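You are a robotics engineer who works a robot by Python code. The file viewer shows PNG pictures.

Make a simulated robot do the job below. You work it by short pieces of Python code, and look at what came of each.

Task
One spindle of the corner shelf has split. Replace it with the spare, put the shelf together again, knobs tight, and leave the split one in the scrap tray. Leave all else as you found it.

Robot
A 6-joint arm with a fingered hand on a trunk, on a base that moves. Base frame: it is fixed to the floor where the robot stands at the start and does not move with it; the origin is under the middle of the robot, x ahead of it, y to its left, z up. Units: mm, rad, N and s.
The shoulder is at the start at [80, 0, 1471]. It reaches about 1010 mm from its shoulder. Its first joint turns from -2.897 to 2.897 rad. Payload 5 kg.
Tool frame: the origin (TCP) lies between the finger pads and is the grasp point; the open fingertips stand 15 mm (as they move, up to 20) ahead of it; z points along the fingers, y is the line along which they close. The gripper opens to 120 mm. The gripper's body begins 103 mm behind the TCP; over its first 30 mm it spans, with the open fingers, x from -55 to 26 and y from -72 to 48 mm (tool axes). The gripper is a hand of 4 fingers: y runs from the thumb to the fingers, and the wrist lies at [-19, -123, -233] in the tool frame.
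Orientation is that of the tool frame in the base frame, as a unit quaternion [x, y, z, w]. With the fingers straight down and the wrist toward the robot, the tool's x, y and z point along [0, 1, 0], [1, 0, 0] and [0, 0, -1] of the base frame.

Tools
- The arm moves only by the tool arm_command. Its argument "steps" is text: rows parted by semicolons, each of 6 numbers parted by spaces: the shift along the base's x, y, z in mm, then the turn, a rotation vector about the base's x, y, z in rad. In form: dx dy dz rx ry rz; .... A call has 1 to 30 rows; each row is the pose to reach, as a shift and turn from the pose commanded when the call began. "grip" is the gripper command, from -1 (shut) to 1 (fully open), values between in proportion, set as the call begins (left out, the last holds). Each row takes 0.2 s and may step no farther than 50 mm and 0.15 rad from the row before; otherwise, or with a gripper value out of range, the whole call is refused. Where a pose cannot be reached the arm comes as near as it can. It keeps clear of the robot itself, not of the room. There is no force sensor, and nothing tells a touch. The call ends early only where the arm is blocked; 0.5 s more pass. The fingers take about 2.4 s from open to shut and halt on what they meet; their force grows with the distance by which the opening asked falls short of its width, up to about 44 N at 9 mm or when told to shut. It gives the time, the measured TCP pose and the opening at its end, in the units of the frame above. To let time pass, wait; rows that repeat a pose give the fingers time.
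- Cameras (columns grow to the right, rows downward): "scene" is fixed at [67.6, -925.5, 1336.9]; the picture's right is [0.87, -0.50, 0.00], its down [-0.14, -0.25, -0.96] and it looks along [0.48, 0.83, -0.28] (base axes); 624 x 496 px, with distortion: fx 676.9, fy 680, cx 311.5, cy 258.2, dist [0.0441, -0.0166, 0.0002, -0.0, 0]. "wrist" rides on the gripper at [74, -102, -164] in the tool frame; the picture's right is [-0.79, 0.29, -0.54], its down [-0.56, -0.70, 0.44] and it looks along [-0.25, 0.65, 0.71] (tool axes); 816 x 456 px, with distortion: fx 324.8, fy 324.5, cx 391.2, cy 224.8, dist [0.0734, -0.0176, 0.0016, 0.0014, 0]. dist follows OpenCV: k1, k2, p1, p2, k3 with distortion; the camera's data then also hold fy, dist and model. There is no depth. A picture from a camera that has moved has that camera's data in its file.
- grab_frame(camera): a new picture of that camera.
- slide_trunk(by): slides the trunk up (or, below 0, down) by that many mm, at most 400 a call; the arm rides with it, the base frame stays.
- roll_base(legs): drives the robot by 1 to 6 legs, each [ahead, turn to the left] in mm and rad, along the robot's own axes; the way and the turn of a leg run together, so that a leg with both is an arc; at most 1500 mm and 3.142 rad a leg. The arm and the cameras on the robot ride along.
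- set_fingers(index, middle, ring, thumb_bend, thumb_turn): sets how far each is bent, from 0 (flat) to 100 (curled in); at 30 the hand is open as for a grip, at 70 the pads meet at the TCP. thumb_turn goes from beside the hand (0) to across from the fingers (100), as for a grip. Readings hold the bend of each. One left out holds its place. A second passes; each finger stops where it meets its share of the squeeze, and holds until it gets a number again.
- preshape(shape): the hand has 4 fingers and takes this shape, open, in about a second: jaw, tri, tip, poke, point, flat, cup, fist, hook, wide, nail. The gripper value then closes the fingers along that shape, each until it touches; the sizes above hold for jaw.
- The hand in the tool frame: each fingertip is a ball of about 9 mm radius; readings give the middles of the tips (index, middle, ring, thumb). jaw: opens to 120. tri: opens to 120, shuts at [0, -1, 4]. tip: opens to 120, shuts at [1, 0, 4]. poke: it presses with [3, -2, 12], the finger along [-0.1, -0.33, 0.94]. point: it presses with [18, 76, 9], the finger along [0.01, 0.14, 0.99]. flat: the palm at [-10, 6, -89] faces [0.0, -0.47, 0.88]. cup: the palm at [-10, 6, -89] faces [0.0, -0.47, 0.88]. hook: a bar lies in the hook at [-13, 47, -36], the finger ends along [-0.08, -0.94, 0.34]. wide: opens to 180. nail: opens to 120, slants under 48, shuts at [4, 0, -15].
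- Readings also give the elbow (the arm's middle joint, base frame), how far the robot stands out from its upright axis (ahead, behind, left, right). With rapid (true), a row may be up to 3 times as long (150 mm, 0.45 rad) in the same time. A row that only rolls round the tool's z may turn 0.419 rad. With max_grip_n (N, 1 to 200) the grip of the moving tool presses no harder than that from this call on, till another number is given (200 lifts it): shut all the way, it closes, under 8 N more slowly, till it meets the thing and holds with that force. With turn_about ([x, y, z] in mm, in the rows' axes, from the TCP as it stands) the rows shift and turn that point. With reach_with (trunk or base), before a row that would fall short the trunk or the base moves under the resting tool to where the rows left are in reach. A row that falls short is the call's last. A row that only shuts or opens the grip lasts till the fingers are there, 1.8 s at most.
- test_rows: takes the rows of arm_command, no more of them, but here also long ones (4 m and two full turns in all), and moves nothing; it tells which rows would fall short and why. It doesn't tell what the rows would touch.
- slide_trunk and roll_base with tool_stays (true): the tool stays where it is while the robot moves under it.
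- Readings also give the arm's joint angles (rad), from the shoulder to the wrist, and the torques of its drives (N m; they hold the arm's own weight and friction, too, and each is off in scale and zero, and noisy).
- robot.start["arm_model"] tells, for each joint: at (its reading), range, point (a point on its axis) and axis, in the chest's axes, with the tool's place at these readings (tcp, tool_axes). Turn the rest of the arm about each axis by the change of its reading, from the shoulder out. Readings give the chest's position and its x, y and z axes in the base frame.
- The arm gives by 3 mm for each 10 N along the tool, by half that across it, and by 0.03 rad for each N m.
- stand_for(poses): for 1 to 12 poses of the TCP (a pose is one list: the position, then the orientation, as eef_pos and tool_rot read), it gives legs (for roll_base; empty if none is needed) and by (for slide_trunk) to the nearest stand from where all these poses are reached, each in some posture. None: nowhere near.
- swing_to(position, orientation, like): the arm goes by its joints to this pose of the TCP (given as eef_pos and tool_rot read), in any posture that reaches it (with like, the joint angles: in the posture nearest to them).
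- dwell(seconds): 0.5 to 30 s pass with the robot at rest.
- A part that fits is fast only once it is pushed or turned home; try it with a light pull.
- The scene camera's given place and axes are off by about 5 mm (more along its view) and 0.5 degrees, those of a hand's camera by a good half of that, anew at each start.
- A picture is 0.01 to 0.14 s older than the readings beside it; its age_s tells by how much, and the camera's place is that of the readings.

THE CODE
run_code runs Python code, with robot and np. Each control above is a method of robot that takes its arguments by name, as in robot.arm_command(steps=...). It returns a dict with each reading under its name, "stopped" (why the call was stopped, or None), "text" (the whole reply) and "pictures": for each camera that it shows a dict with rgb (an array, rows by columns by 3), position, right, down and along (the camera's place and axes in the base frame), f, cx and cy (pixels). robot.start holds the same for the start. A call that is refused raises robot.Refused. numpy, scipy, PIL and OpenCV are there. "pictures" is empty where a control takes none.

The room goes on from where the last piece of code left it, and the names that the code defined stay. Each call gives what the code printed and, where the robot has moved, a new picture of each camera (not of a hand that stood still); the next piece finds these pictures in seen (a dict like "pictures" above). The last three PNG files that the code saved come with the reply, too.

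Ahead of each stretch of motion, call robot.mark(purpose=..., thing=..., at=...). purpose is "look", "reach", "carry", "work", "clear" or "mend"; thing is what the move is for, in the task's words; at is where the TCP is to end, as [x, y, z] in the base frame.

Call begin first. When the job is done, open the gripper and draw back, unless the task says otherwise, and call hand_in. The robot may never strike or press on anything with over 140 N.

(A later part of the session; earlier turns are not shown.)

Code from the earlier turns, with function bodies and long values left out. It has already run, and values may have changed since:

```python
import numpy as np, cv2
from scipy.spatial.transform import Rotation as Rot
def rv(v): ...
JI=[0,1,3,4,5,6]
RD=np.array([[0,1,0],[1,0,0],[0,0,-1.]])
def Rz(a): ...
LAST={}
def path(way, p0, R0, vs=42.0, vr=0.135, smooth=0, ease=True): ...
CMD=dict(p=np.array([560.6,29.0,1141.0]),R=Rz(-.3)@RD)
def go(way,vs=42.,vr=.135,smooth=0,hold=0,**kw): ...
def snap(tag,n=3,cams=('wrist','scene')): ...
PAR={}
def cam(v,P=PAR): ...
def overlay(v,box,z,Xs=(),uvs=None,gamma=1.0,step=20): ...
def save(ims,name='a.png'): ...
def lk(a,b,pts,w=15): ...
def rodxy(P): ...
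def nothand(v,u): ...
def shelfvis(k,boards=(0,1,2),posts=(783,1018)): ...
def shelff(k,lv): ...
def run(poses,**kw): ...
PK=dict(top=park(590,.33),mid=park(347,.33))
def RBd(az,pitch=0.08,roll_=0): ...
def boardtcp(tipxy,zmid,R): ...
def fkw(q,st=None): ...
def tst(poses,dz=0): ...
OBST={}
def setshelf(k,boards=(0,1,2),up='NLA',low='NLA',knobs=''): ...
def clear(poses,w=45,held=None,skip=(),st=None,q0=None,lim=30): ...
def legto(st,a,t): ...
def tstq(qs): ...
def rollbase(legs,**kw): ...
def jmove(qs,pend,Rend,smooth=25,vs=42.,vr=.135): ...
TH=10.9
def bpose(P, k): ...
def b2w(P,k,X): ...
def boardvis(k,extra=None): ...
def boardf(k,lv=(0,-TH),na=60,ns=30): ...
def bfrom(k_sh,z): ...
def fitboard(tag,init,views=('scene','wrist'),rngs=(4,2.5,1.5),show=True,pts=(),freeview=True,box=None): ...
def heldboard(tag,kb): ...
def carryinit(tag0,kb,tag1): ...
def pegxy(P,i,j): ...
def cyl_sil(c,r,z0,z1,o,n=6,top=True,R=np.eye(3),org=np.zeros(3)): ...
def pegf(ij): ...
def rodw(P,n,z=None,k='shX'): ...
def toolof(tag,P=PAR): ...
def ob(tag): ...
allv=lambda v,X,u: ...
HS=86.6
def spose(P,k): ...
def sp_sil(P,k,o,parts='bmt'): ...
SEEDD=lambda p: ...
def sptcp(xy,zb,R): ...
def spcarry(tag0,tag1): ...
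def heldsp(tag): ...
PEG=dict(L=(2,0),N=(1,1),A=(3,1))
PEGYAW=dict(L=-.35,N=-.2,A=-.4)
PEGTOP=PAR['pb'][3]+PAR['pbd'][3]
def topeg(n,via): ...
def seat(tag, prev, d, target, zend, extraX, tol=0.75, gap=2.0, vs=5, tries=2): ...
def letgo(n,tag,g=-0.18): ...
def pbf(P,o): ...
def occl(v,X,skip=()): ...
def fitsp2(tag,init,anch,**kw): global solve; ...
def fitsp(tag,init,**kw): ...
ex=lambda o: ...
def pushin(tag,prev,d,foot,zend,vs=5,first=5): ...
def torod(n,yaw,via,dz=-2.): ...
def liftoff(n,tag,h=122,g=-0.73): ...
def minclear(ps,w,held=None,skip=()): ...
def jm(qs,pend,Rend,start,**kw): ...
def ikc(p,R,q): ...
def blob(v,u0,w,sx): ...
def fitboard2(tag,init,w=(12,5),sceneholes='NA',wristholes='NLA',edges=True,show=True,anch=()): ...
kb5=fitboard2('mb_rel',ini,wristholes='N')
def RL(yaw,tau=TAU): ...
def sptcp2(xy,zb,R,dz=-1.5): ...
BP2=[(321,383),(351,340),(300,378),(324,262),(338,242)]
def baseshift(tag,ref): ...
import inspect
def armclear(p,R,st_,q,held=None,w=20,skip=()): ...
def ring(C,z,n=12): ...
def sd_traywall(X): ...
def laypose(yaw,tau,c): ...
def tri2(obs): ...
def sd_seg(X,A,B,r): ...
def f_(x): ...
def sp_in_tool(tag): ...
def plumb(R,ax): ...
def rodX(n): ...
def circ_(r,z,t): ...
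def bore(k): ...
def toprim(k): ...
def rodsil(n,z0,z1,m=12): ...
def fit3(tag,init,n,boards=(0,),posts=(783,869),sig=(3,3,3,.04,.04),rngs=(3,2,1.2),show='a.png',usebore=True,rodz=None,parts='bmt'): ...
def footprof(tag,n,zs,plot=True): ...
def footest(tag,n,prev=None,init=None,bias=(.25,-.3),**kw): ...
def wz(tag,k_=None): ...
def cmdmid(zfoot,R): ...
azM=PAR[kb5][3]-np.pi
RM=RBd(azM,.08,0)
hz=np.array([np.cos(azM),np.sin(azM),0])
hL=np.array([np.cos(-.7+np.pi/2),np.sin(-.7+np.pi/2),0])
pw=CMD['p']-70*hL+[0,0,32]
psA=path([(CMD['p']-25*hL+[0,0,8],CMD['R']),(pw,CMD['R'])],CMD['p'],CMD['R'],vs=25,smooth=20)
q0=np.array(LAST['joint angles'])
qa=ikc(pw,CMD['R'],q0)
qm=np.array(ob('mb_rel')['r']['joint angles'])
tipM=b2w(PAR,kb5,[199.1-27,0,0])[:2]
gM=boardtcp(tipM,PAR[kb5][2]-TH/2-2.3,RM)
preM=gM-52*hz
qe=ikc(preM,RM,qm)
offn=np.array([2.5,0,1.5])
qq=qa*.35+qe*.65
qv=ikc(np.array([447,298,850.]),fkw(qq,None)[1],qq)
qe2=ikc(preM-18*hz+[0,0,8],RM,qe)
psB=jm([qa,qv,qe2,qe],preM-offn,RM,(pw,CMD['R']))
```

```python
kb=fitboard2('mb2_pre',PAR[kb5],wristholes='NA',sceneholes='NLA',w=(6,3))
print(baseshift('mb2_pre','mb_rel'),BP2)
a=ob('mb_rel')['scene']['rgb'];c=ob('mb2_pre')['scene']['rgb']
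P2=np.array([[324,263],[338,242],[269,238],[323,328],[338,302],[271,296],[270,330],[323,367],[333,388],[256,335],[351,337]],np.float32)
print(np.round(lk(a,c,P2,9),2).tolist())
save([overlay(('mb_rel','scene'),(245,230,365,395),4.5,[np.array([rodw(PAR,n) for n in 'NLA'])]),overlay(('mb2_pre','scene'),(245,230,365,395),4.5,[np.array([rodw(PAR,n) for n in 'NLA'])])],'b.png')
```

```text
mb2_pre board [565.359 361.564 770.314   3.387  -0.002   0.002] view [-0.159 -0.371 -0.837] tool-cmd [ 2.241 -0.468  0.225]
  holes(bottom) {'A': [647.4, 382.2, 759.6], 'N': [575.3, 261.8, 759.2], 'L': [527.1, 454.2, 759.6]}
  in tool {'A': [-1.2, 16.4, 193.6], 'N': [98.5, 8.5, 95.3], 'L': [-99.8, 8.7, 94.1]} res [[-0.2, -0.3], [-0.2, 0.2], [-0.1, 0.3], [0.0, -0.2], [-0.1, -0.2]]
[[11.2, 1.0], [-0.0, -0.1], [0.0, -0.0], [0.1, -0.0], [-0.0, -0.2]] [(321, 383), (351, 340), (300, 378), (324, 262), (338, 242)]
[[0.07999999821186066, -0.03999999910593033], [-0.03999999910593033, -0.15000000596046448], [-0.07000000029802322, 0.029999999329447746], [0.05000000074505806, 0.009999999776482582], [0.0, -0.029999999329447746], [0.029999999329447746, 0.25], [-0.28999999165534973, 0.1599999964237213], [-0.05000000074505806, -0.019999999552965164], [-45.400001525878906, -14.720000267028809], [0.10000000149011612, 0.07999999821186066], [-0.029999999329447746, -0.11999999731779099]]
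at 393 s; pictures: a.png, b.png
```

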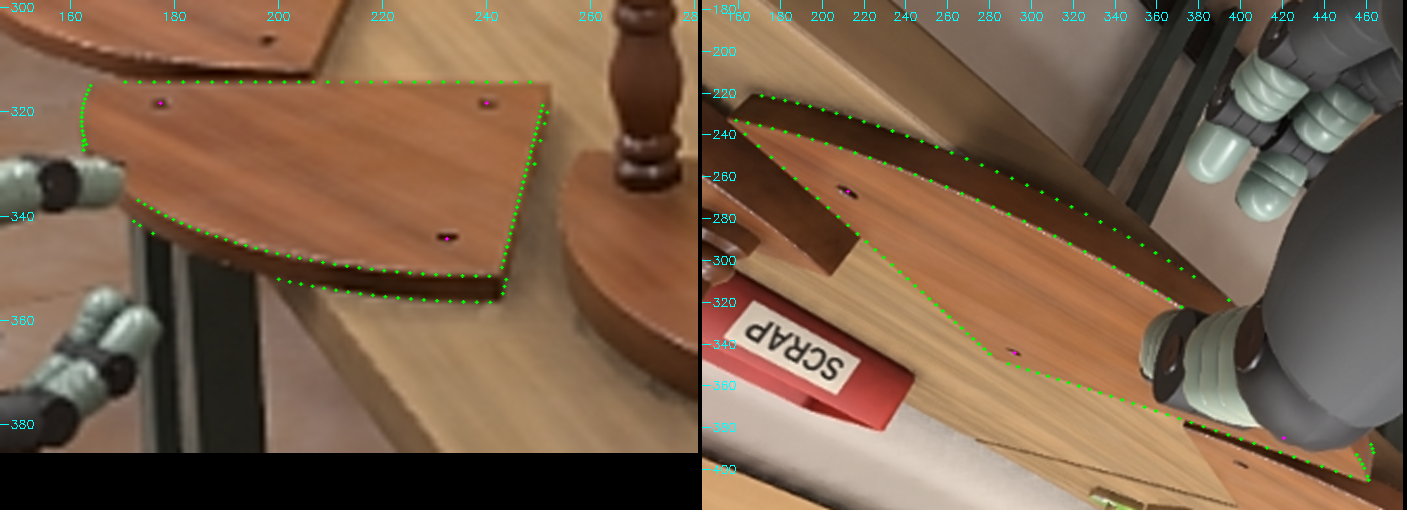

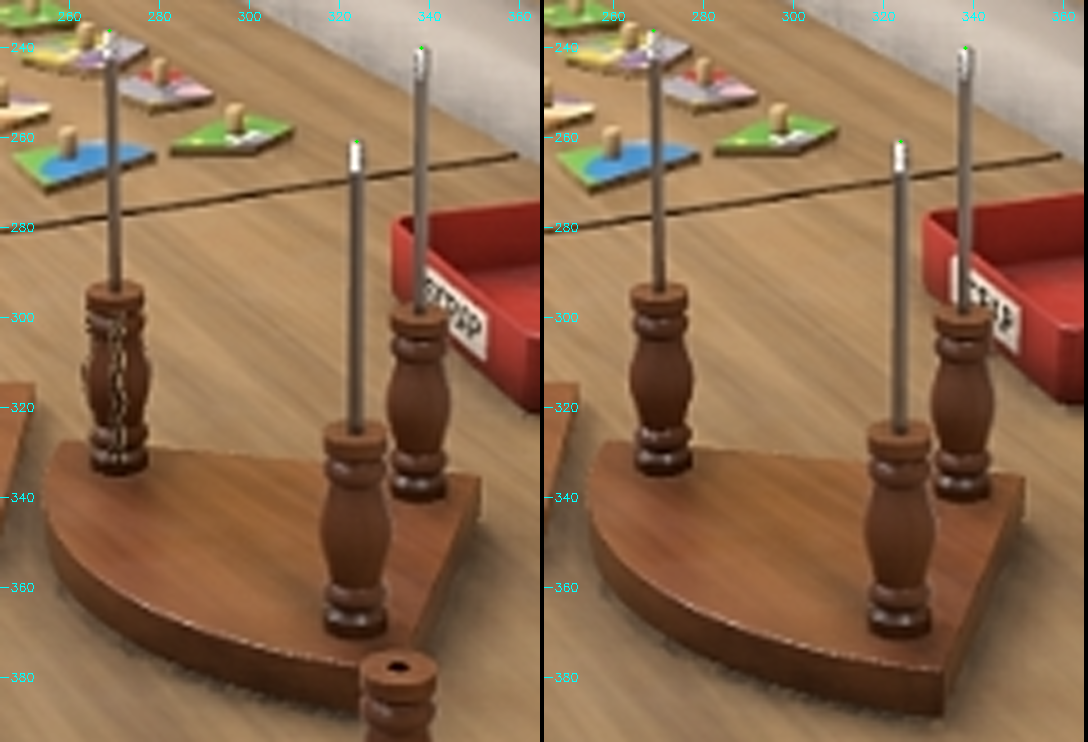

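```python
off=toolof('mb2_pre')[0]-CMD['p'];g=gM-off
go([(g,RM)],vs=20)
run([(CMD['p'],CMD['R'])],grip=-.97);snap('mb2_grip');print(LAST['fingertips'])
del OBST['midb']
robot.mark(purpose='carry',thing='middle board',at=[617,148,872])
go([(CMD['p']+[0,0,35],CMD['R'])],vs=12);snap('mb2_l1',n=4);print(LAST['fingertips'])
kb=fitboard2('mb2_l1',carryinit('mb2_grip','b_mb2_pre','mb2_l1'),wristholes='NL',sceneholes='NA')
```

```text
t 393.9 pos [508.1 349.1 763.1] err [0.6 0.8 1.7] [ 0.005  0.001 -0.005] w 41.2 bend [57.0, 56.0, 95.0, 57.0, 100.0] zc 1383.8
t 395.8 pos [508.4 349.4 763.5] err [0.9 1.1 2.1] [ 0.004  0.004 -0.004] w 7.1 bend [68.0, 68.0, 95.0, 65.0, 100.0] zc 1383.8
[[12.2, 9.7, 4.7], [-10.7, 11.7, 4.9], [-33.1, -7.4, -65.4], [-0.6, -19.4, 4.3]]
t 397.1 pos [510.5 349.  798.1] err [3.  0.7 1.7] [ 0.004  0.006 -0.002] w 4.3 bend [70.0, 70.0, 100.0, 66.0, 100.0] zc 1383.8
[[13.6, 9.0, 3.5], [-12.3, 9.8, 3.9], [-33.0, -5.5, -77.1], [-1.0, -14.9, 3.0]]
mb2_l1 board [566.5   362.731 803.183   3.405   0.014  -0.017] view [-0.132 -0.771 -1.898] tool-cmd [ 2.642 -0.33  -0.217]
  holes(bottom) {'A': [648.1, 384.5, 790.9], 'N': [578.0, 263.0, 793.9], 'L': [526.4, 454.5, 791.1]}
  in tool {'A': [-2.9, 15.9, 141.9], 'N': [98.6, 5.3, 45.6], 'L': [-99.6, 8.4, 40.6]} res [[-0.2, -0.4], [0.0, 0.0], [-0.0, 0.0], [0.4, -0.2]]
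at 397 s; pictures: scene, wrist, a.png
```

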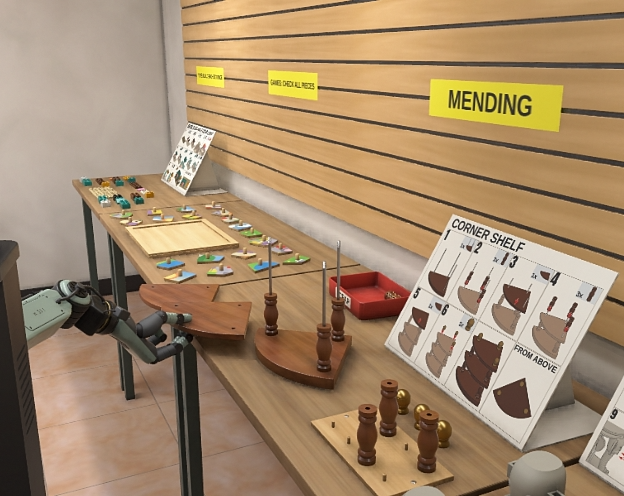

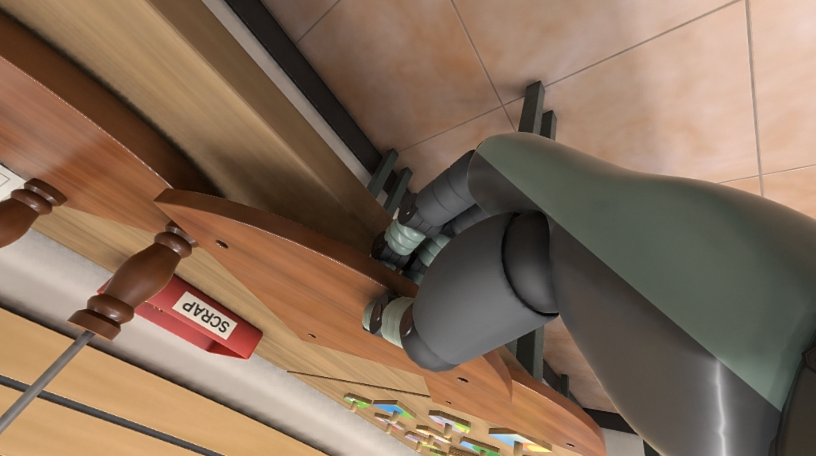

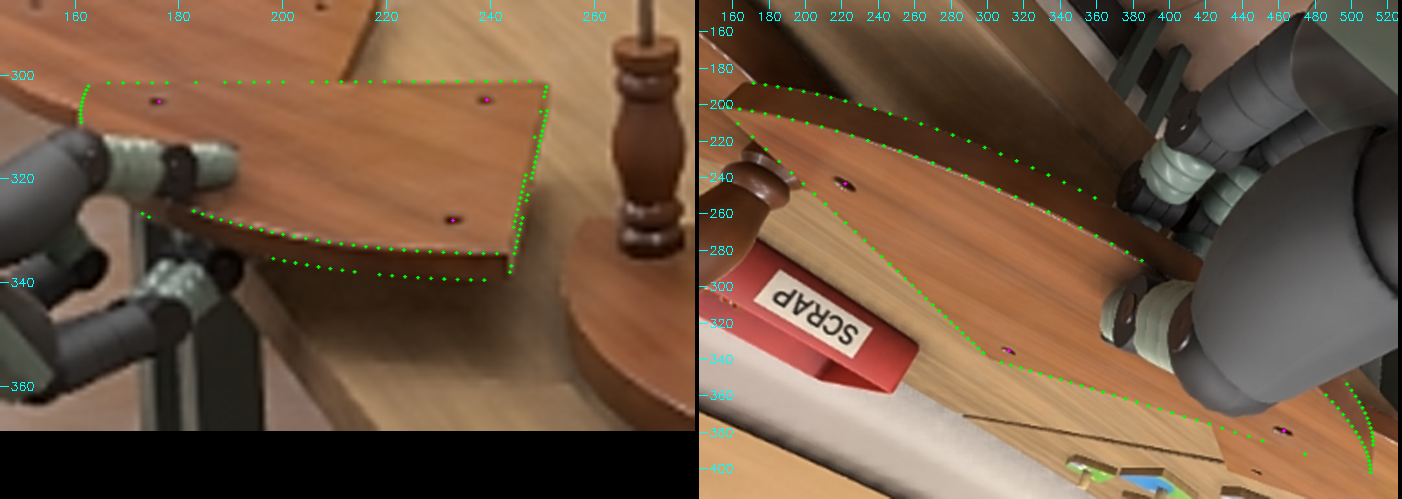

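```python
def kabsch(A,B):
    a,b_=A.mean(0),B.mean(0);U,S_,Vt=np.linalg.svd((B-b_).T@(A-a));R=U@np.diag([1,1,np.linalg.det(U@Vt)])@Vt;return b_-R@a,R
def holes(tag): return np.array([b2w(PAR,'b_'+tag,np.r_[rodxy(PAR)[n],-TH]) for n in 'NLA'])
RODS=lambda z:np.array([np.r_[rodw(PAR,n)[:2],z] for n in 'NLA'])
def boardcmd(tag,z,dz=(0,0,0)):
    # commanded pose that puts the holes' lower ends on the rods' axes at height z
    t,M=kabsch(holes(tag),RODS(z)+np.c_[np.zeros((3,2)),dz]);p1,R1=toolof(tag);pc,Rc=ob(tag)['cmd']
    return pc+(t+M@p1-p1),M@Rc
p,R=boardcmd('mb2_l1',989.3+12,dz=(-1.5,1.5,0));print(p,Rot.from_matrix(R@RBd(.036).T).as_rotvec())
Hb=heldboard('mb2_l1','b_mb2_l1')
ps=path([(CMD['p']+[-10,5,110],CMD['R']),(np.array([520,300,1025.]),rv(.4*Rot.from_matrix(R@CMD['R'].T).as_rotvec())@CMD['R']),(p+[-10,20,22],R),(p,R)],CMD['p'],CMD['R'],vs=32,smooth=50)
Q=clear(ps,5,held=Hb,lim=40);print(Q[-1],tst(ps));assert minclear(ps,5,Hb)>6
run(ps);snap('mb2_ov',n=4);print(LAST['fingertips'])
kb=fitboard2('mb2_ov',carryinit('mb2_l1','b_mb2_l1','mb2_ov'),wristholes='NL',sceneholes='NA');print(RODS(989.3)-holes('mb2_ov'))
```

```text
[ 614.293  148.446 1004.466] [ 0.03  -0.015 -0.02 ]
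rows 14 bad 0 margin [1.94 0.96 0.27 2.03 0.74 0.18] min|q6| 0.82 maxdq 0.1
{'table': (28, 0, [11, 25, -9]), 'sh_b0': (38, 0, [98, 2, 75]), 'sh_rodA': (19, 13, [13, 11, 153]), 'sh_rodN': (19, 13, [115, 1, 59]), 'sh_rodL': (21, 13, [-117, 4, 53]), 'sh_lowL': (39, 0, [98, 2, 75])}
[ 0.918 -0.135  0.     2.209 -0.279 -1.087 -2.82 ] every row is in reach
t 400.4 pos [ 617.9  149.5 1006.6] err [3.6 1.1 2.1] [ 0.002  0.001 -0.   ] w 4.3 bend [70.0, 70.0, 100.0, 66.0, 100.0] zc 1383.8
[[11.6, 8.8, 4.8], [-11.1, 9.2, 3.5], [-33.0, -5.3, -78.0], [-1.0, -14.9, 3.0]]
mb2_ov board [ 675.957  151.581 1014.338    3.191   -0.036    0.012] view [ 0.448 -0.271 -0.152] tool-cmd [3.054 0.825 1.513]
  holes(bottom) {'A': [760.6, 156.1, 1004.4], 'N': [666.3, 52.3, 999.7], 'L': [656.6, 250.3, 1006.8]}
  in tool {'A': [-4.3, 15.0, 142.5], 'N': [98.0, 7.6, 46.8], 'L': [-100.3, 6.0, 40.6]} res [[-0.1, -0.3], [-0.1, -0.0], [-0.1, 0.3], [0.1, -0.2]]
[[ -2.269  -2.137 -10.437]
 [  0.302  -1.901 -17.516]
 [ -0.923  -3.267 -15.123]]
at 400 s; pictures: scene, wrist, a.png
```

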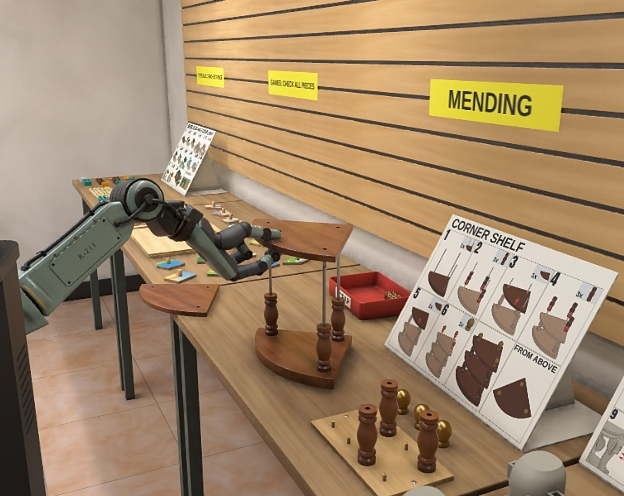

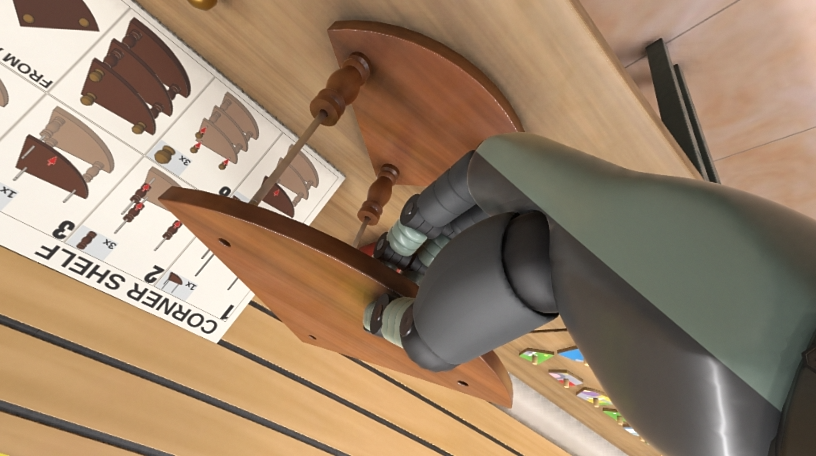

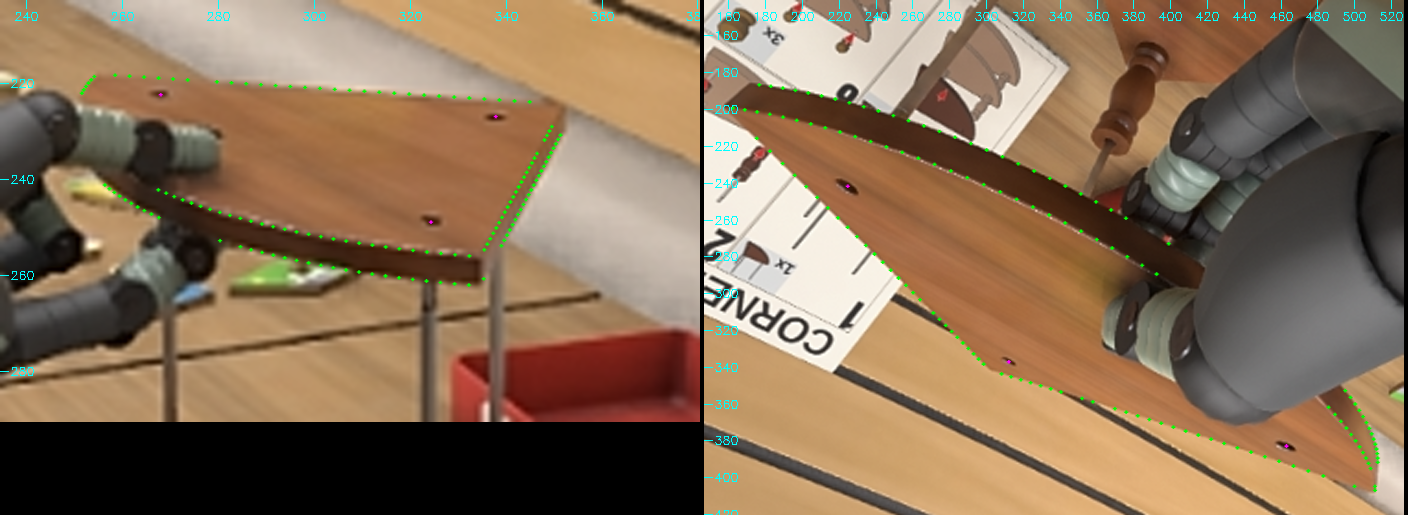

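```python
def notboard(k):
    def f(v,X,u):
        o=cam(v)[0];d=o-X;d/=np.linalg.norm(d,axis=1)[:,None];S=X[:,None]+d[:,None]*np.arange(1.5,400,2.)[None,:,None]
        oo,R=bpose(PAR,k);S=(S-oo)@R;return ~((np.hypot(S[...,0],S[...,1])<202)&(np.abs(S[...,1])<S[...,0]+4)&(S[...,2]>-TH-2.5)&(S[...,2]<2.5)).any(1)
    return f
def banch(boards,posts,rz):
    sv=shelfvis('shX',boards,posts)
    A=[lambda tag:dict(v=(tag,'wrist'),f=shelff('shX',[2+2*b_ for b_ in boards]),vis=lambda v,X,u:sv(v,X,u)&notboard('b_'+tag)(v,X,u),s=1.,thr=4,k=1.5)]
    if rz: A+=[lambda tag,n=n:dict(v=(tag,'wrist'),f=rodsil(n,*rz,10),vis=lambda v,X,u:nothand(v,u)&notboard('b_'+tag)(v,X,u),s=.8,thr=4,k=1.) for n in 'NA']
    return A
AM=banch((0,),(783,869),(880,985))
kb=fitboard2('mb2_ov',PAR['b_mb2_ov'],wristholes='NL',sceneholes='NLA',w=(6,3),anch=AM,show=False);print(RODS(989.3)-holes('mb2_ov'))
p,R=boardcmd('mb2_ov',989.3+3.5);print(p-CMD['p'],Rot.from_matrix(R@CMD['R'].T).as_rotvec())
go([(p,R)],vs=5,vr=.02);snap('mb2_c0',n=5)
kb=fitboard2('mb2_c0',carryinit('mb2_ov','b_mb2_ov','mb2_c0'),wristholes='NL',sceneholes='NLA',w=(6,3),anch=AM);print(RODS(989.3)-holes('mb2_c0'))
```

```text
mb2_ov board [ 675.402  150.803 1014.569    3.191   -0.036    0.01 ] view [-0.148 -1.014  0.173] tool-cmd [2.458 0.081 1.837]
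  holes(bottom) {'A': [760.0, 155.3, 1004.5], 'N': [665.8, 51.5, 999.9], 'L': [656.0, 249.5, 1007.1]}
  in tool {'A': [-4.4, 15.0, 142.6], 'N': [98.0, 7.6, 46.9], 'L': [-100.3, 6.0, 40.5]} res [[-0.1, -0.2], [-0.0, 0.0], [-0.2, 0.4], [0.1, 0.1], [0.1, -0.1]]
[[ -1.705  -1.368 -10.61 ]
 [  0.882  -1.125 -17.848]
 [ -0.353  -2.507 -15.229]]
[ -0.407  -0.567 -10.293] [-0.037  0.009 -0.013]
t 401.4 pos [617.4 148.2 995.7] err [3.5 0.3 1.5] [0.006 0.    0.007] w 4.3 bend [70.0, 70.0, 100.0, 66.0, 100.0] zc 1383.8
mb2_c0 board [ 674.543  150.673 1003.366    3.185   -0.004    0.001] view [-1.059 -0.966 -0.205] tool-cmd [2.062 0.458 1.434]
  holes(bottom) {'A': [759.1, 154.4, 992.5], 'N': [664.2, 51.0, 992.1], 'L': [655.6, 249.2, 992.8]}
  in tool {'A': [-4.7, 15.1, 142.4], 'N': [97.8, 7.6, 46.9], 'L': [-100.4, 6.1, 40.3]} res [[-0.2, -0.2], [0.0, 0.0], [-0.3, 0.3], [0.1, 0.2], [0.2, -0.0]]
[[-0.171 -0.866 -2.78 ]
 [ 1.247 -0.808 -3.538]
 [ 0.566 -1.546 -3.209]]
at 401 s; pictures: scene, wrist, a.png
```

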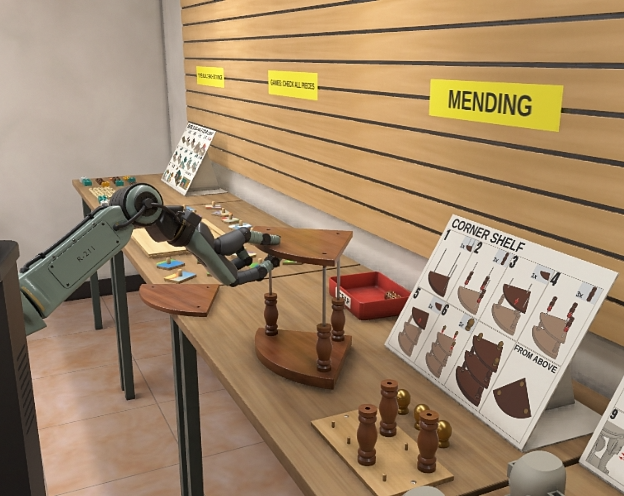

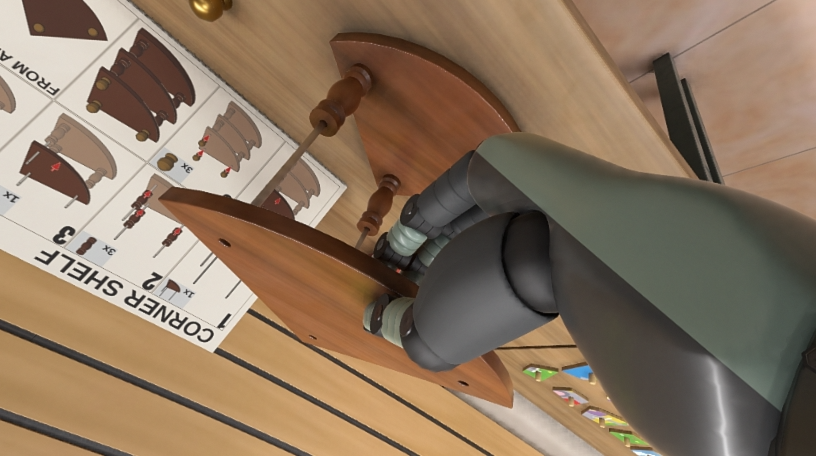

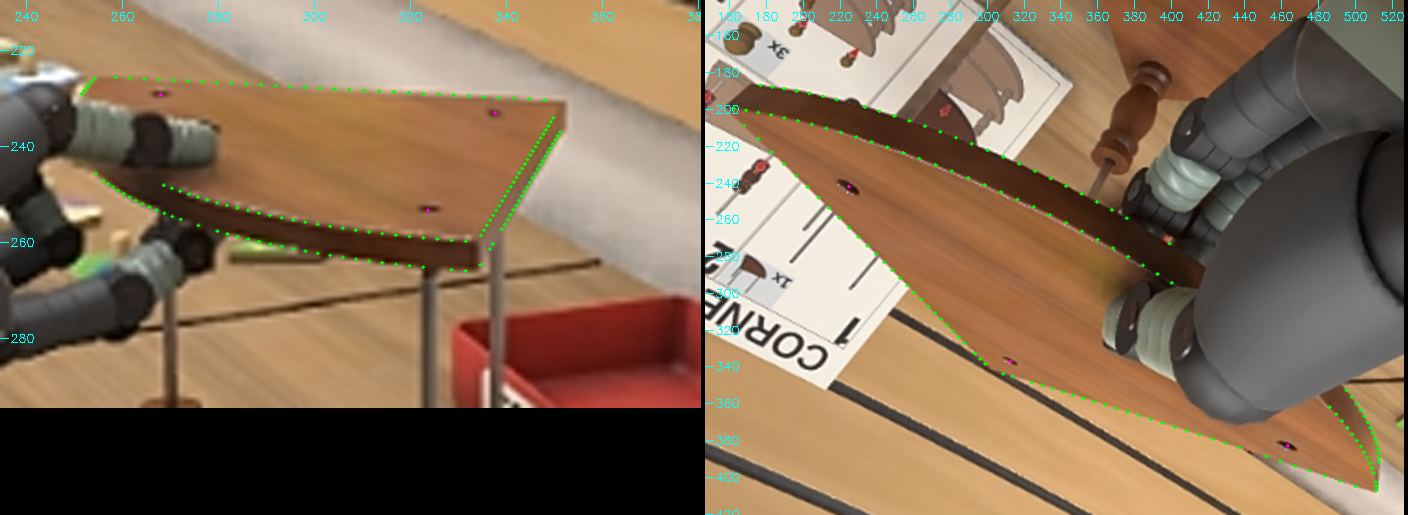

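```python
robot.mark(purpose='work',thing='middle board',at=[617,148,871])
pa,Ra=boardcmd('mb2_c0',989.3+2.2);pb,Rb=boardcmd('mb2_c0',989.3-5)
run([(pa,Ra)]+path([(pb,Rb)],pa,Ra,vs=2.6,ease=False));snap('mb2_i0',n=4)
kb=fitboard2('mb2_i0',carryinit('mb2_c0','b_mb2_c0','mb2_i0'),wristholes='NL',sceneholes='NLA',w=(8,4),anch=AM);print(RODS(989.3)-holes('mb2_i0'),LAST['fingertips'],LAST['joint torques'],ob('mb2_c0')['r']['joint torques'])
```

```text
t 402.5 pos [617.9 147.  988.3] err [ 3.5 -0.4  2.3] [ 0.005  0.001 -0.003] w 4.3 bend [70.0, 70.0, 100.0, 66.0, 100.0] zc 1383.8
mb2_i0 board [675.367 149.239 994.98    3.172   0.001   0.   ] view [-0.097 -0.411 -0.139] tool-cmd [2.317 0.267 1.184]
  holes(bottom) {'A': [759.9, 151.8, 984.1], 'N': [663.7, 49.6, 984.2], 'L': [657.8, 247.9, 984.0]}
  in tool {'A': [-5.1, 15.2, 142.4], 'N': [97.7, 7.6, 47.1], 'L': [-100.6, 6.1, 40.0]} res [[-0.1, -0.3], [-0.0, 0.0], [-0.0, 0.4], [0.1, 0.1], [0.1, -0.2]]
[[ 0.35   0.476  5.103]
 [-0.909  0.434  5.35 ]
 [-0.301  1.084  5.183]] [[11.6, 8.8, 4.8], [-11.1, 9.2, 3.5], [-33.0, -5.3, -78.0], [-1.0, -14.9, 3.0]] [-0.09, 14.07, 0.02, 9.89, -0.82, 2.96, -0.04] [-1.24, 14.33, -1.06, 9.7, -0.73, 2.91, -0.27]
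at 403 s; pictures: scene, wrist, a.png
```

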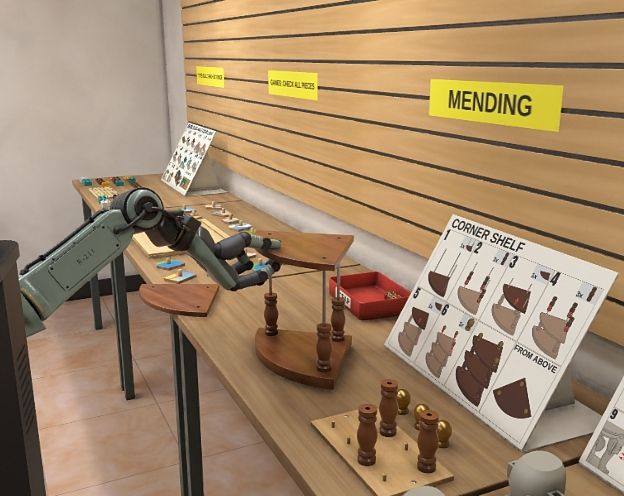

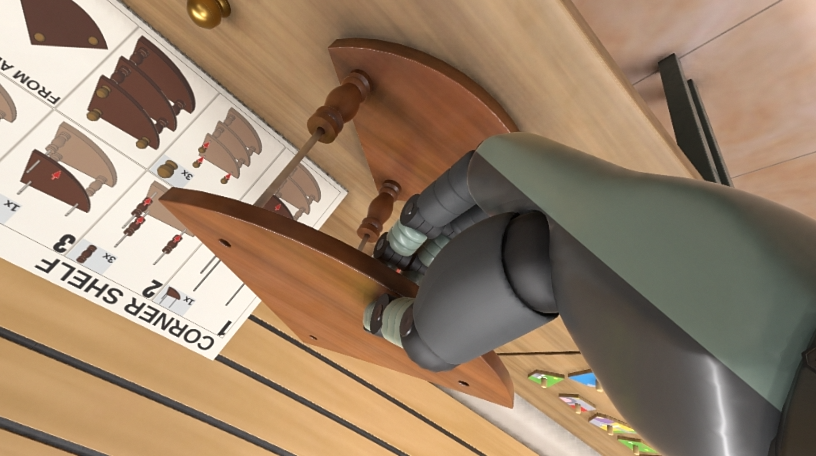

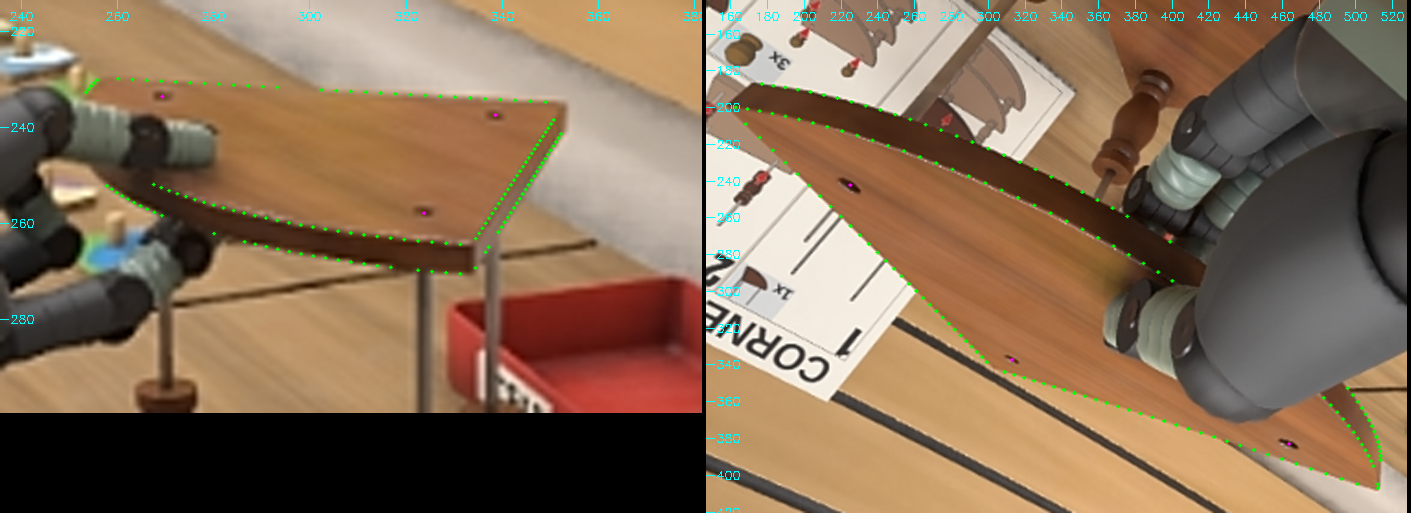

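```python
pb,Rb=boardcmd('mb2_i0',870.3);pb=pb+[0,.4,0];print(pb-CMD['p'])
ps=path([(CMD['p']+[0,.3,-12],CMD['R'])],CMD['p'],CMD['R'],vs=6,ease=False);ps+=path([(pb+[0,0,8],Rb)],*ps[-1],vs=14,ease=False);ps+=path([(pb,Rb)],*ps[-1],vs=4,ease=False)
clear(ps,5,lim=30)
run(ps);snap('mb2_dn',n=4)
AM2=banch((0,),(783,869),None)
kb=fitboard2('mb2_dn',carryinit('mb2_i0','b_mb2_i0','mb2_dn'),wristholes='',sceneholes='',anch=AM2);print(RODS(868.25)-holes('mb2_dn'),LAST['fingertips'],LAST['joint torques'],baseshift('mb2_dn','mb2_pre'))
```

```text
[  -0.27     0.571 -113.754]
rows 12 bad 0 margin [1.96 0.96 0.41 2.42 0.95 0.22] min|q6| 0.74 maxdq 0.04
{}
t 405.2 pos [616.1 146.2 874. ] err [ 2.  -1.7  1.7] [ 0.005 -0.001 -0.   ] w 4.4 bend [70.0, 70.0, 100.0, 66.0, 100.0] zc 1383.8
mb2_dn board [676.01  152.31  881.61    3.176   0.009   0.034] view [-0.957 -0.148 -0.233] tool-cmd [ 1.376 -0.513  1.305]
  holes(bottom) {'A': [760.9, 155.1, 873.6], 'N': [665.1, 52.6, 871.1], 'L': [658.4, 250.8, 869.3]}
  in tool {'A': [-7.3, 12.4, 144.9], 'N': [94.9, 7.3, 48.9], 'L': [-103.3, 7.3, 42.7]} res []
[[-1.063 -2.479 -2.86 ]
 [-1.535 -2.487 -1.085]
 [-1.25  -2.275 -5.323]] [[11.6, 9.9, 3.8], [-11.1, 10.2, 4.4], [-33.0, -5.3, -78.0], [-1.4, -13.5, 2.6]] [0.09, 11.25, -0.07, 9.73, -0.82, 2.39, -0.32] [[-47.2, -17.3], [-0.2, -0.0], [-22.5, -20.5], [0.0, 0.0], [-0.0, 0.5]]
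at 405 s; pictures: scene, wrist, a.png
```

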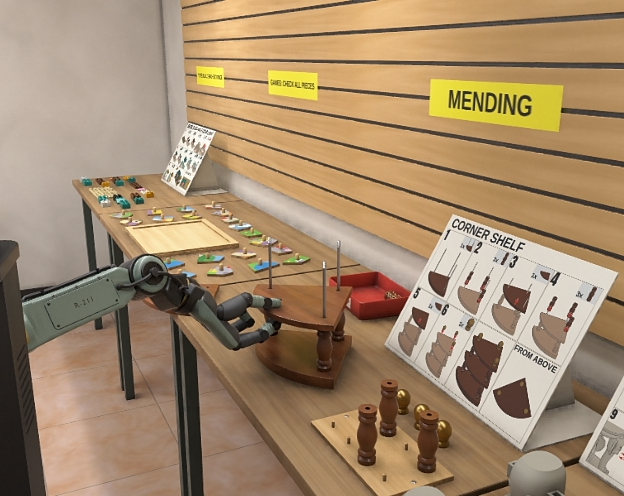

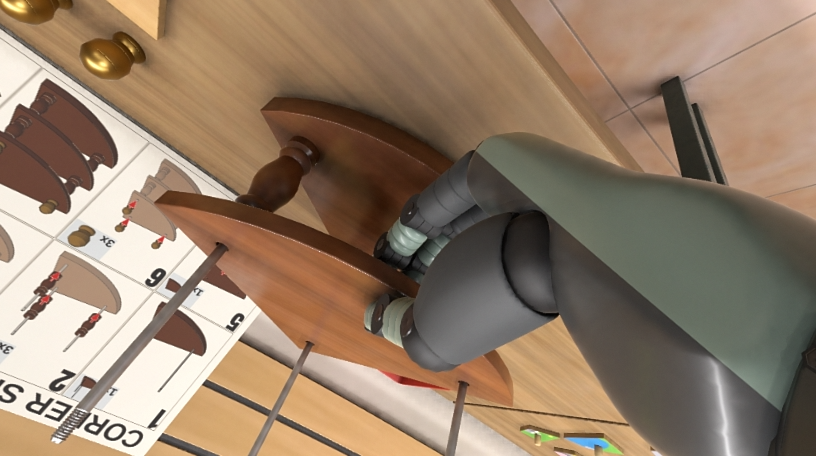

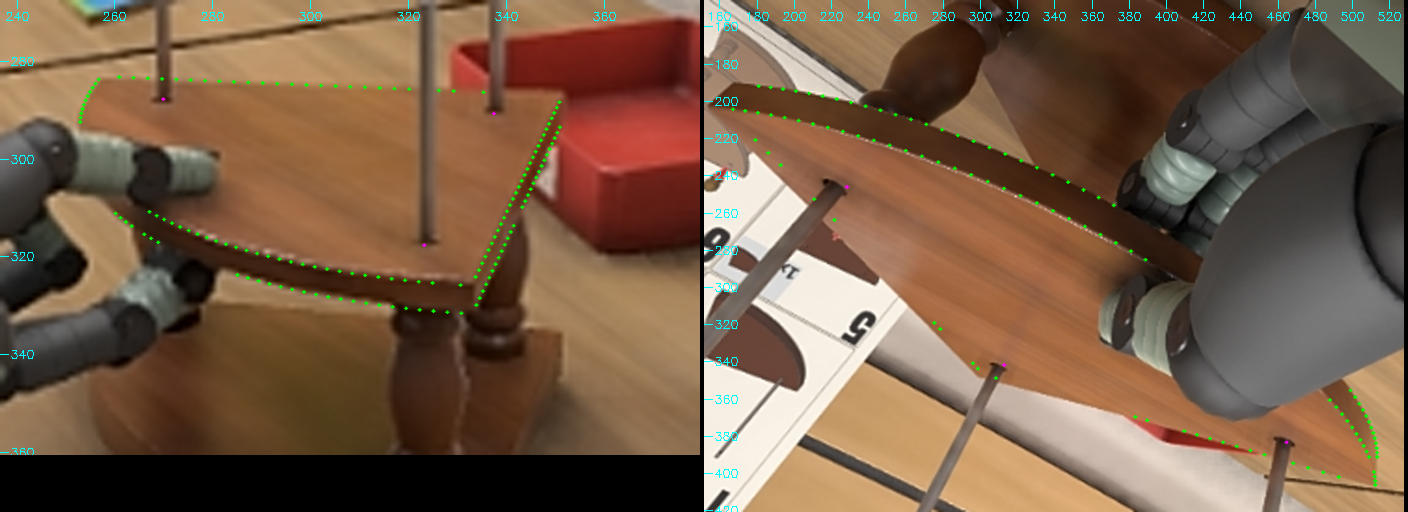

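```python
run([(CMD['p']+[0,0,-2.6],CMD['R'])])
robot.mark(purpose='clear',thing='middle board',at=(CMD['p']+[-55,0,0]).round().tolist())
run([(CMD['p'],CMD['R'])],grip=-.3);snap('mb2_rel',n=4)
kb=fitboard2('mb2_rel',bfrom('shX',879.1),wristholes='',sceneholes='',anch=AM2);print(RODS(868.25)-holes('mb2_rel'))
print(PEGYAW,PEG,PEGTOP)
for n in 'ANL':
    for t in('_o','_g','_up','_in','_rel'):
        o=ob('s'+n+t);p,R=toolof('s'+n+t);print(n+t,p.round(1),round(np.arctan2(R[1,1],R[0,1]),2),np.round(o['r']['joint angles'],2)[JI],o['r']['width'],PAR.get('sp_s'+n+t),None if 'sp_s'+n+t not in PAR else sp_in_tool('s'+n+t)[0])
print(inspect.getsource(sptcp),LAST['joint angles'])
```

```text
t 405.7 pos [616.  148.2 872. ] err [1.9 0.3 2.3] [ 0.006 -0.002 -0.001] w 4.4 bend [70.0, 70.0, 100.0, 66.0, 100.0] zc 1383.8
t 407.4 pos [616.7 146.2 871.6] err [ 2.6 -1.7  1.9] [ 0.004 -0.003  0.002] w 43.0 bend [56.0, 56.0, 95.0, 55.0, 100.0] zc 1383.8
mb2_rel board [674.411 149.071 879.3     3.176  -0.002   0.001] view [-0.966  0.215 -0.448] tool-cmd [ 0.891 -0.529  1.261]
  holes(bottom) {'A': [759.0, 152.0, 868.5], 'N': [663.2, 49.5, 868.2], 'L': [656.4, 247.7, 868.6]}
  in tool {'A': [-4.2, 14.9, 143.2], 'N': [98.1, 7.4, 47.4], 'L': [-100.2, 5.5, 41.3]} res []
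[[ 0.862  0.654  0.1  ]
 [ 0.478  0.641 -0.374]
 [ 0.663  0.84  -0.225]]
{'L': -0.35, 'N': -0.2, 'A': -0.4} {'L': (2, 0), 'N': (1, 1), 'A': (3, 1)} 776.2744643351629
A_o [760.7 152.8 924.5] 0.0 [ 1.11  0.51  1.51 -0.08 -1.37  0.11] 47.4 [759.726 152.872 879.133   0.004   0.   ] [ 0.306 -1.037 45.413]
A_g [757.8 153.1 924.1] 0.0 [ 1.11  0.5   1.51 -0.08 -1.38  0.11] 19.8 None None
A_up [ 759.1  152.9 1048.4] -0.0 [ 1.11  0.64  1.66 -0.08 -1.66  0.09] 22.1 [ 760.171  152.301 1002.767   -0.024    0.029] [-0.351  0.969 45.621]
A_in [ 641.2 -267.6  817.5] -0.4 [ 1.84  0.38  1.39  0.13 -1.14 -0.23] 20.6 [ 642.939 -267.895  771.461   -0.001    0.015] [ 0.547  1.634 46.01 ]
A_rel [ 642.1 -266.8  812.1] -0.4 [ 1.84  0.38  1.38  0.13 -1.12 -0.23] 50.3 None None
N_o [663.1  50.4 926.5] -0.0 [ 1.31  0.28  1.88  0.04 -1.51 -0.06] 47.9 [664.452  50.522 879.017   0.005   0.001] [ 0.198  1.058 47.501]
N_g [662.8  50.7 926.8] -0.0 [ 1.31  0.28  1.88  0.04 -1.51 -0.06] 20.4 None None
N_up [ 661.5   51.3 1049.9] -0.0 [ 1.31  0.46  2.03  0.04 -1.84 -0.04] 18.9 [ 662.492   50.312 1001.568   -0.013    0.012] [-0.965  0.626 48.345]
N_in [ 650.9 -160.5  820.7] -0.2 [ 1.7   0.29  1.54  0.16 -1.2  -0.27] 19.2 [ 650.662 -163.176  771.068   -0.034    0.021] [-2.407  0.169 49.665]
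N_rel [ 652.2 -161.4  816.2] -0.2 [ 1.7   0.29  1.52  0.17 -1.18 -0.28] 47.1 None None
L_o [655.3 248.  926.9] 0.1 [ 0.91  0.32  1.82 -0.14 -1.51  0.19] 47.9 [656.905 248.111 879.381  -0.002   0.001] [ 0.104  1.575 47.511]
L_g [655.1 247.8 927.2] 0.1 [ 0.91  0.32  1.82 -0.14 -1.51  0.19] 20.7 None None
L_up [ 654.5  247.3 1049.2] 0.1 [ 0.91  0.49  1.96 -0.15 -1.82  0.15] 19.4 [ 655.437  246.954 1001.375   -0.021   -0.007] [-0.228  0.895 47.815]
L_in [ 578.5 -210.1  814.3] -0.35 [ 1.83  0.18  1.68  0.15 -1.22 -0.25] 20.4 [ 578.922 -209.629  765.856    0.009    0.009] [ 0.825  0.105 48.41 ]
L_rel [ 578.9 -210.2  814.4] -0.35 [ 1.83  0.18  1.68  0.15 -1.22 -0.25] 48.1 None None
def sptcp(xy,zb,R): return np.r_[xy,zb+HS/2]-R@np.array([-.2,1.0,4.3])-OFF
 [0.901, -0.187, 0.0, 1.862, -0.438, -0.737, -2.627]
at 407 s; pictures: scene, wrist, a.png
```

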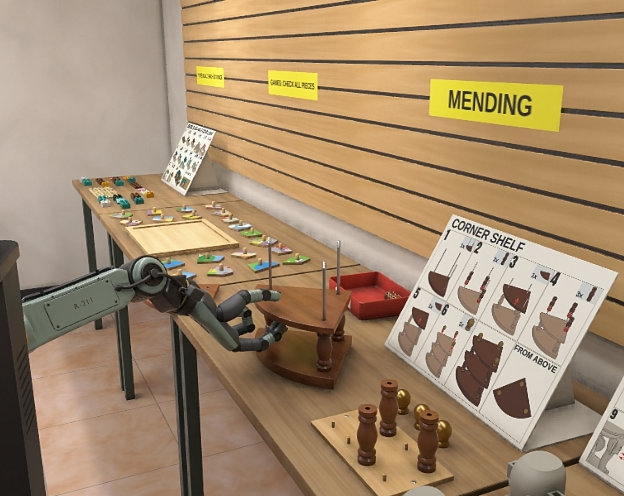

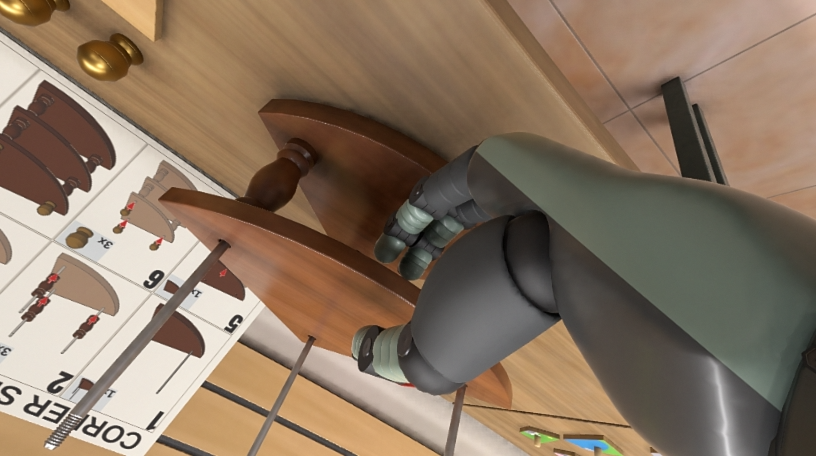

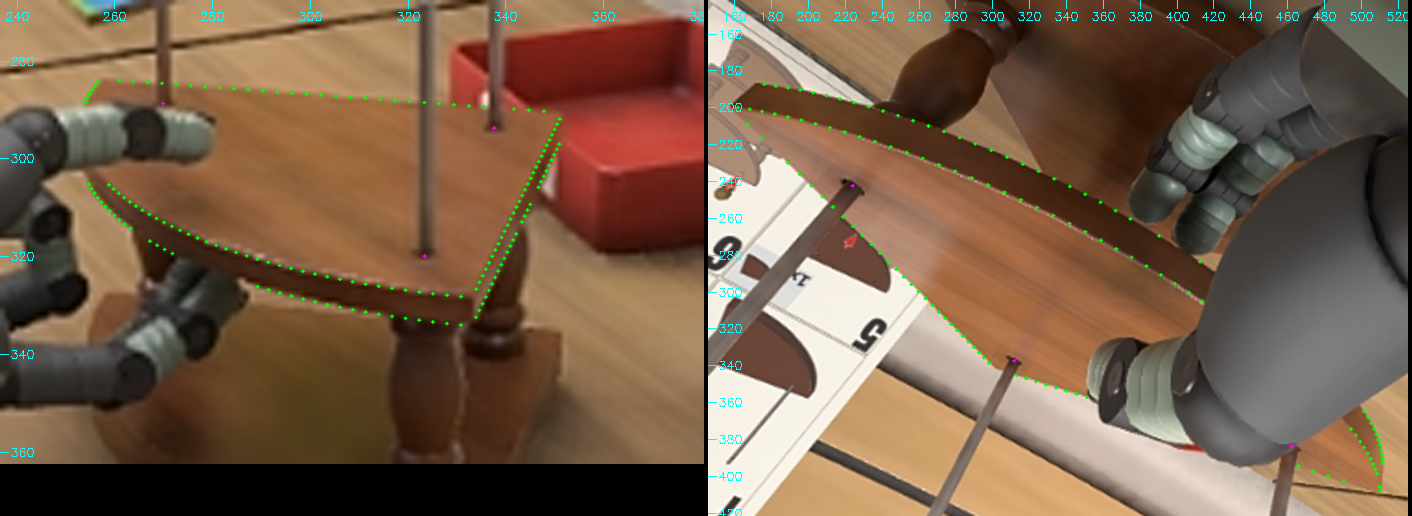

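```python
setshelf('shX',(0,1),'','NLA','')
OFFN=np.array([2.0,-.5,1.5])
def pegpose(n,yaw=None):
    R=Rz(PEGYAW[n] if yaw is None else yaw)@RD;return np.r_[pegxy(PAR,*PEG[n]),766.0]-R@np.array([0,1.0,45.3]),R
gA,RA=pegpose('A');print(gA)
q0=np.array(LAST['joint angles']);pw=CMD['p']+[-52,-4,0];qa=ikc(pw,CMD['R'],q0)
qA=np.array(ob('sA_rel')['r']['joint angles']);qe=ikc(gA+[0,0,85],RA,qA);qe0=ikc(gA+[-8,10,125],RA,qA)
for via,fr in [(np.array([545,20,925.]),.35),(np.array([540,60,900.]),.25)]:
    qq=qa*(1-fr)+qe*fr;print(fkw(qq,None)[0]);qv=ikc(via,fkw(qq,None)[1],qq)
    ps=jmove([q0,qa,qv,qe0,qe],gA+[0,0,85]-OFFN,RA,smooth=18);ps=ps[:-1];ps+=path([(gA-OFFN,RA)],*ps[-1],vs=25)
    clear(ps,46,lim=45);print(tst(ps));print(np.array([p for p,R in ps])[:8].round())
```

```text
[ 641.786 -267.493  811.3  ]
[622.781 -15.09  835.248]
rows 34 bad 0 margin [1.01 0.86 0.4  2.36 0.57 0.41] min|q6| 0.74 maxdq 0.1
{'table': (35, 33, [11, 32, 5]), 'knobA': (36, 33, [11, 39, -2]), 'eleph': (24, 33, [-36, 35, -42]), 'pegL': (18, 33, [0, -42, -47]), 'pegN': (26, 22, [11, 32, 5]), 'pegA': (5, 30, [-11, 32, 5]), 'sh_b0': (31, 0, [-11, 45, -9]), 'sh_b1': (11, 0, [0, -32, 3])}
every row is in reach
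[[594. 147. 868.]
 [568. 136. 872.]
 [567. 120. 879.]
 [567. 104. 885.]
 [566.  89. 892.]
 [565.  75. 898.]
 [563.  62. 903.]
 [559.  50. 908.]]
[612.017  28.011 843.429]
rows 34 bad 0 margin [1.01 0.85 0.46 2.35 0.57 0.41] min|q6| 0.74 maxdq 0.11
{'table': (35, 33, [11, 32, 5]), 'knobA': (36, 33, [11, 39, -2]), 'eleph': (24, 33, [-36, 35, -42]), 'pegL': (18, 33, [0, -42, -47]), 'pegN': (15, 22, [11, 32, 5]), 'pegA': (5, 30, [-11, 32, 5]), 'sh_b0': (31, 0, [-11, 45, -9]), 'sh_b1': (11, 0, [0, -32, 3]), 'sh_rodN': (37, 17, [-14, 5, -130]), 'sh_lowN': (33, 14, [-11, 47, -38])}
every row is in reach
[[594. 147. 868.]
 [565. 137. 871.]
 [561. 123. 876.]
 [558. 109. 881.]
 [555.  96. 886.]
 [551.  84. 890.]
 [549.  72. 892.]
 [550.  60. 891.]]
at 407 s; pictures: scene, wrist
```

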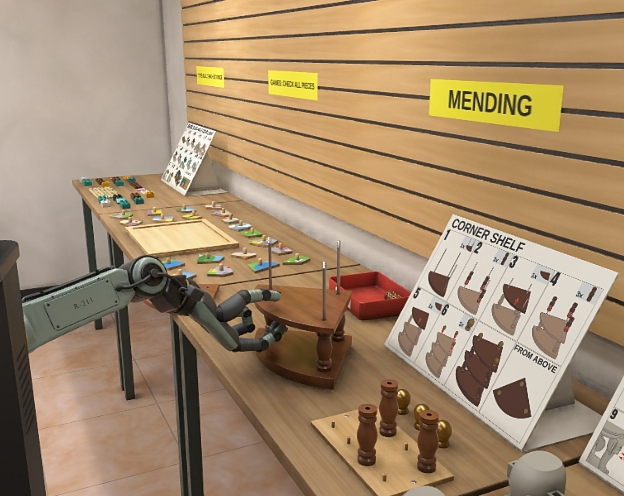

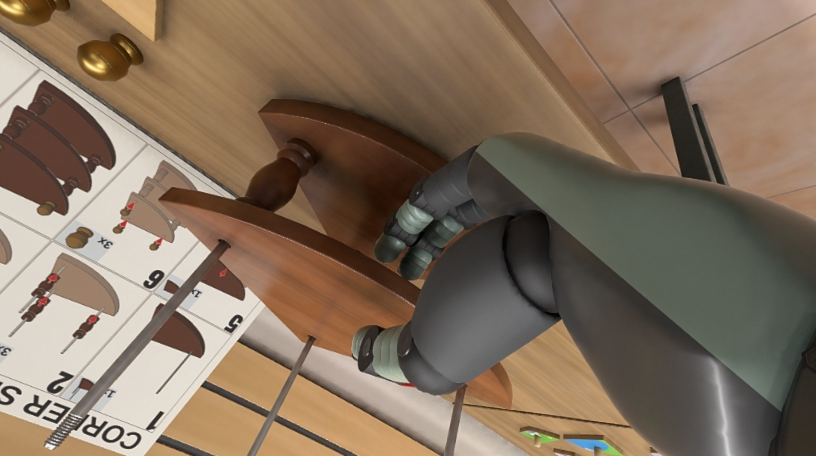

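```python
qq=qa*.65+qe*.35;qv=ikc(np.array([545,20,928.]),fkw(qq,None)[1],qq);qe=ikc(gA+[0,0,68],RA,qA)
ps=jmove([q0,qa,qv,qe0,qe],gA+[0,0,68]-OFFN,RA,smooth=18);clear(ps,48,lim=30)
run(ps[:2]);robot.mark(purpose='reach',thing='upper spindle',at=gA.round().tolist())
run(ps[2:],grip=-.18);snap('uA_o',n=3)
def pegaim(n,tag):
    k_=fitsp(tag,np.r_[pegxy(PAR,*PEG[n]),766,0,0],sig=(.8,.8,.4,.006,.006));org,Rs_=spose(PAR,k_);p1,R1=toolof(tag)
    pg=org+Rs_[:,2]*HS/2-R1@np.array([0,1.0,2.0]);print('move',pg-p1);return CMD['p']+pg-p1
gc=pegaim('A','uA_o')
```

```text
rows 29 bad 0 margin [1.01 0.86 0.4  2.36 0.57 0.41] min|q6| 0.74 maxdq 0.1
{'pegN': (27, 21, [11, 33, 5]), 'pegA': (17, 28, [11, 33, 5]), 'sh_b1': (12, 0, [0, -33, 3])}
t 408.3 pos [569.1 137.2 874.6] err [1.2 1.3 2.8] [0.003 0.005 0.003] w 43.3 bend [56.0, 56.0, 95.0, 55.0, 100.0] zc 1383.8
t 414.1 pos [ 642.9 -267.2  878.6] err [ 3.1 -0.2  0.8] [ 0.002  0.001 -0.006] w 48.7 bend [54.0, 54.0, 95.0, 55.0, 100.0] zc 1383.9
uA_o spindle [ 643.213 -267.482  765.854    0.002    0.001] in tool bottom [  0.249   0.481 113.294] mid [ 0.233  0.435 69.994] [79, 72, 33] tool-cmd [ 3.082 -0.805  1.348]
move [ -0.545   0.601 -67.992]
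at 414 s; pictures: scene, wrist, a.png
```

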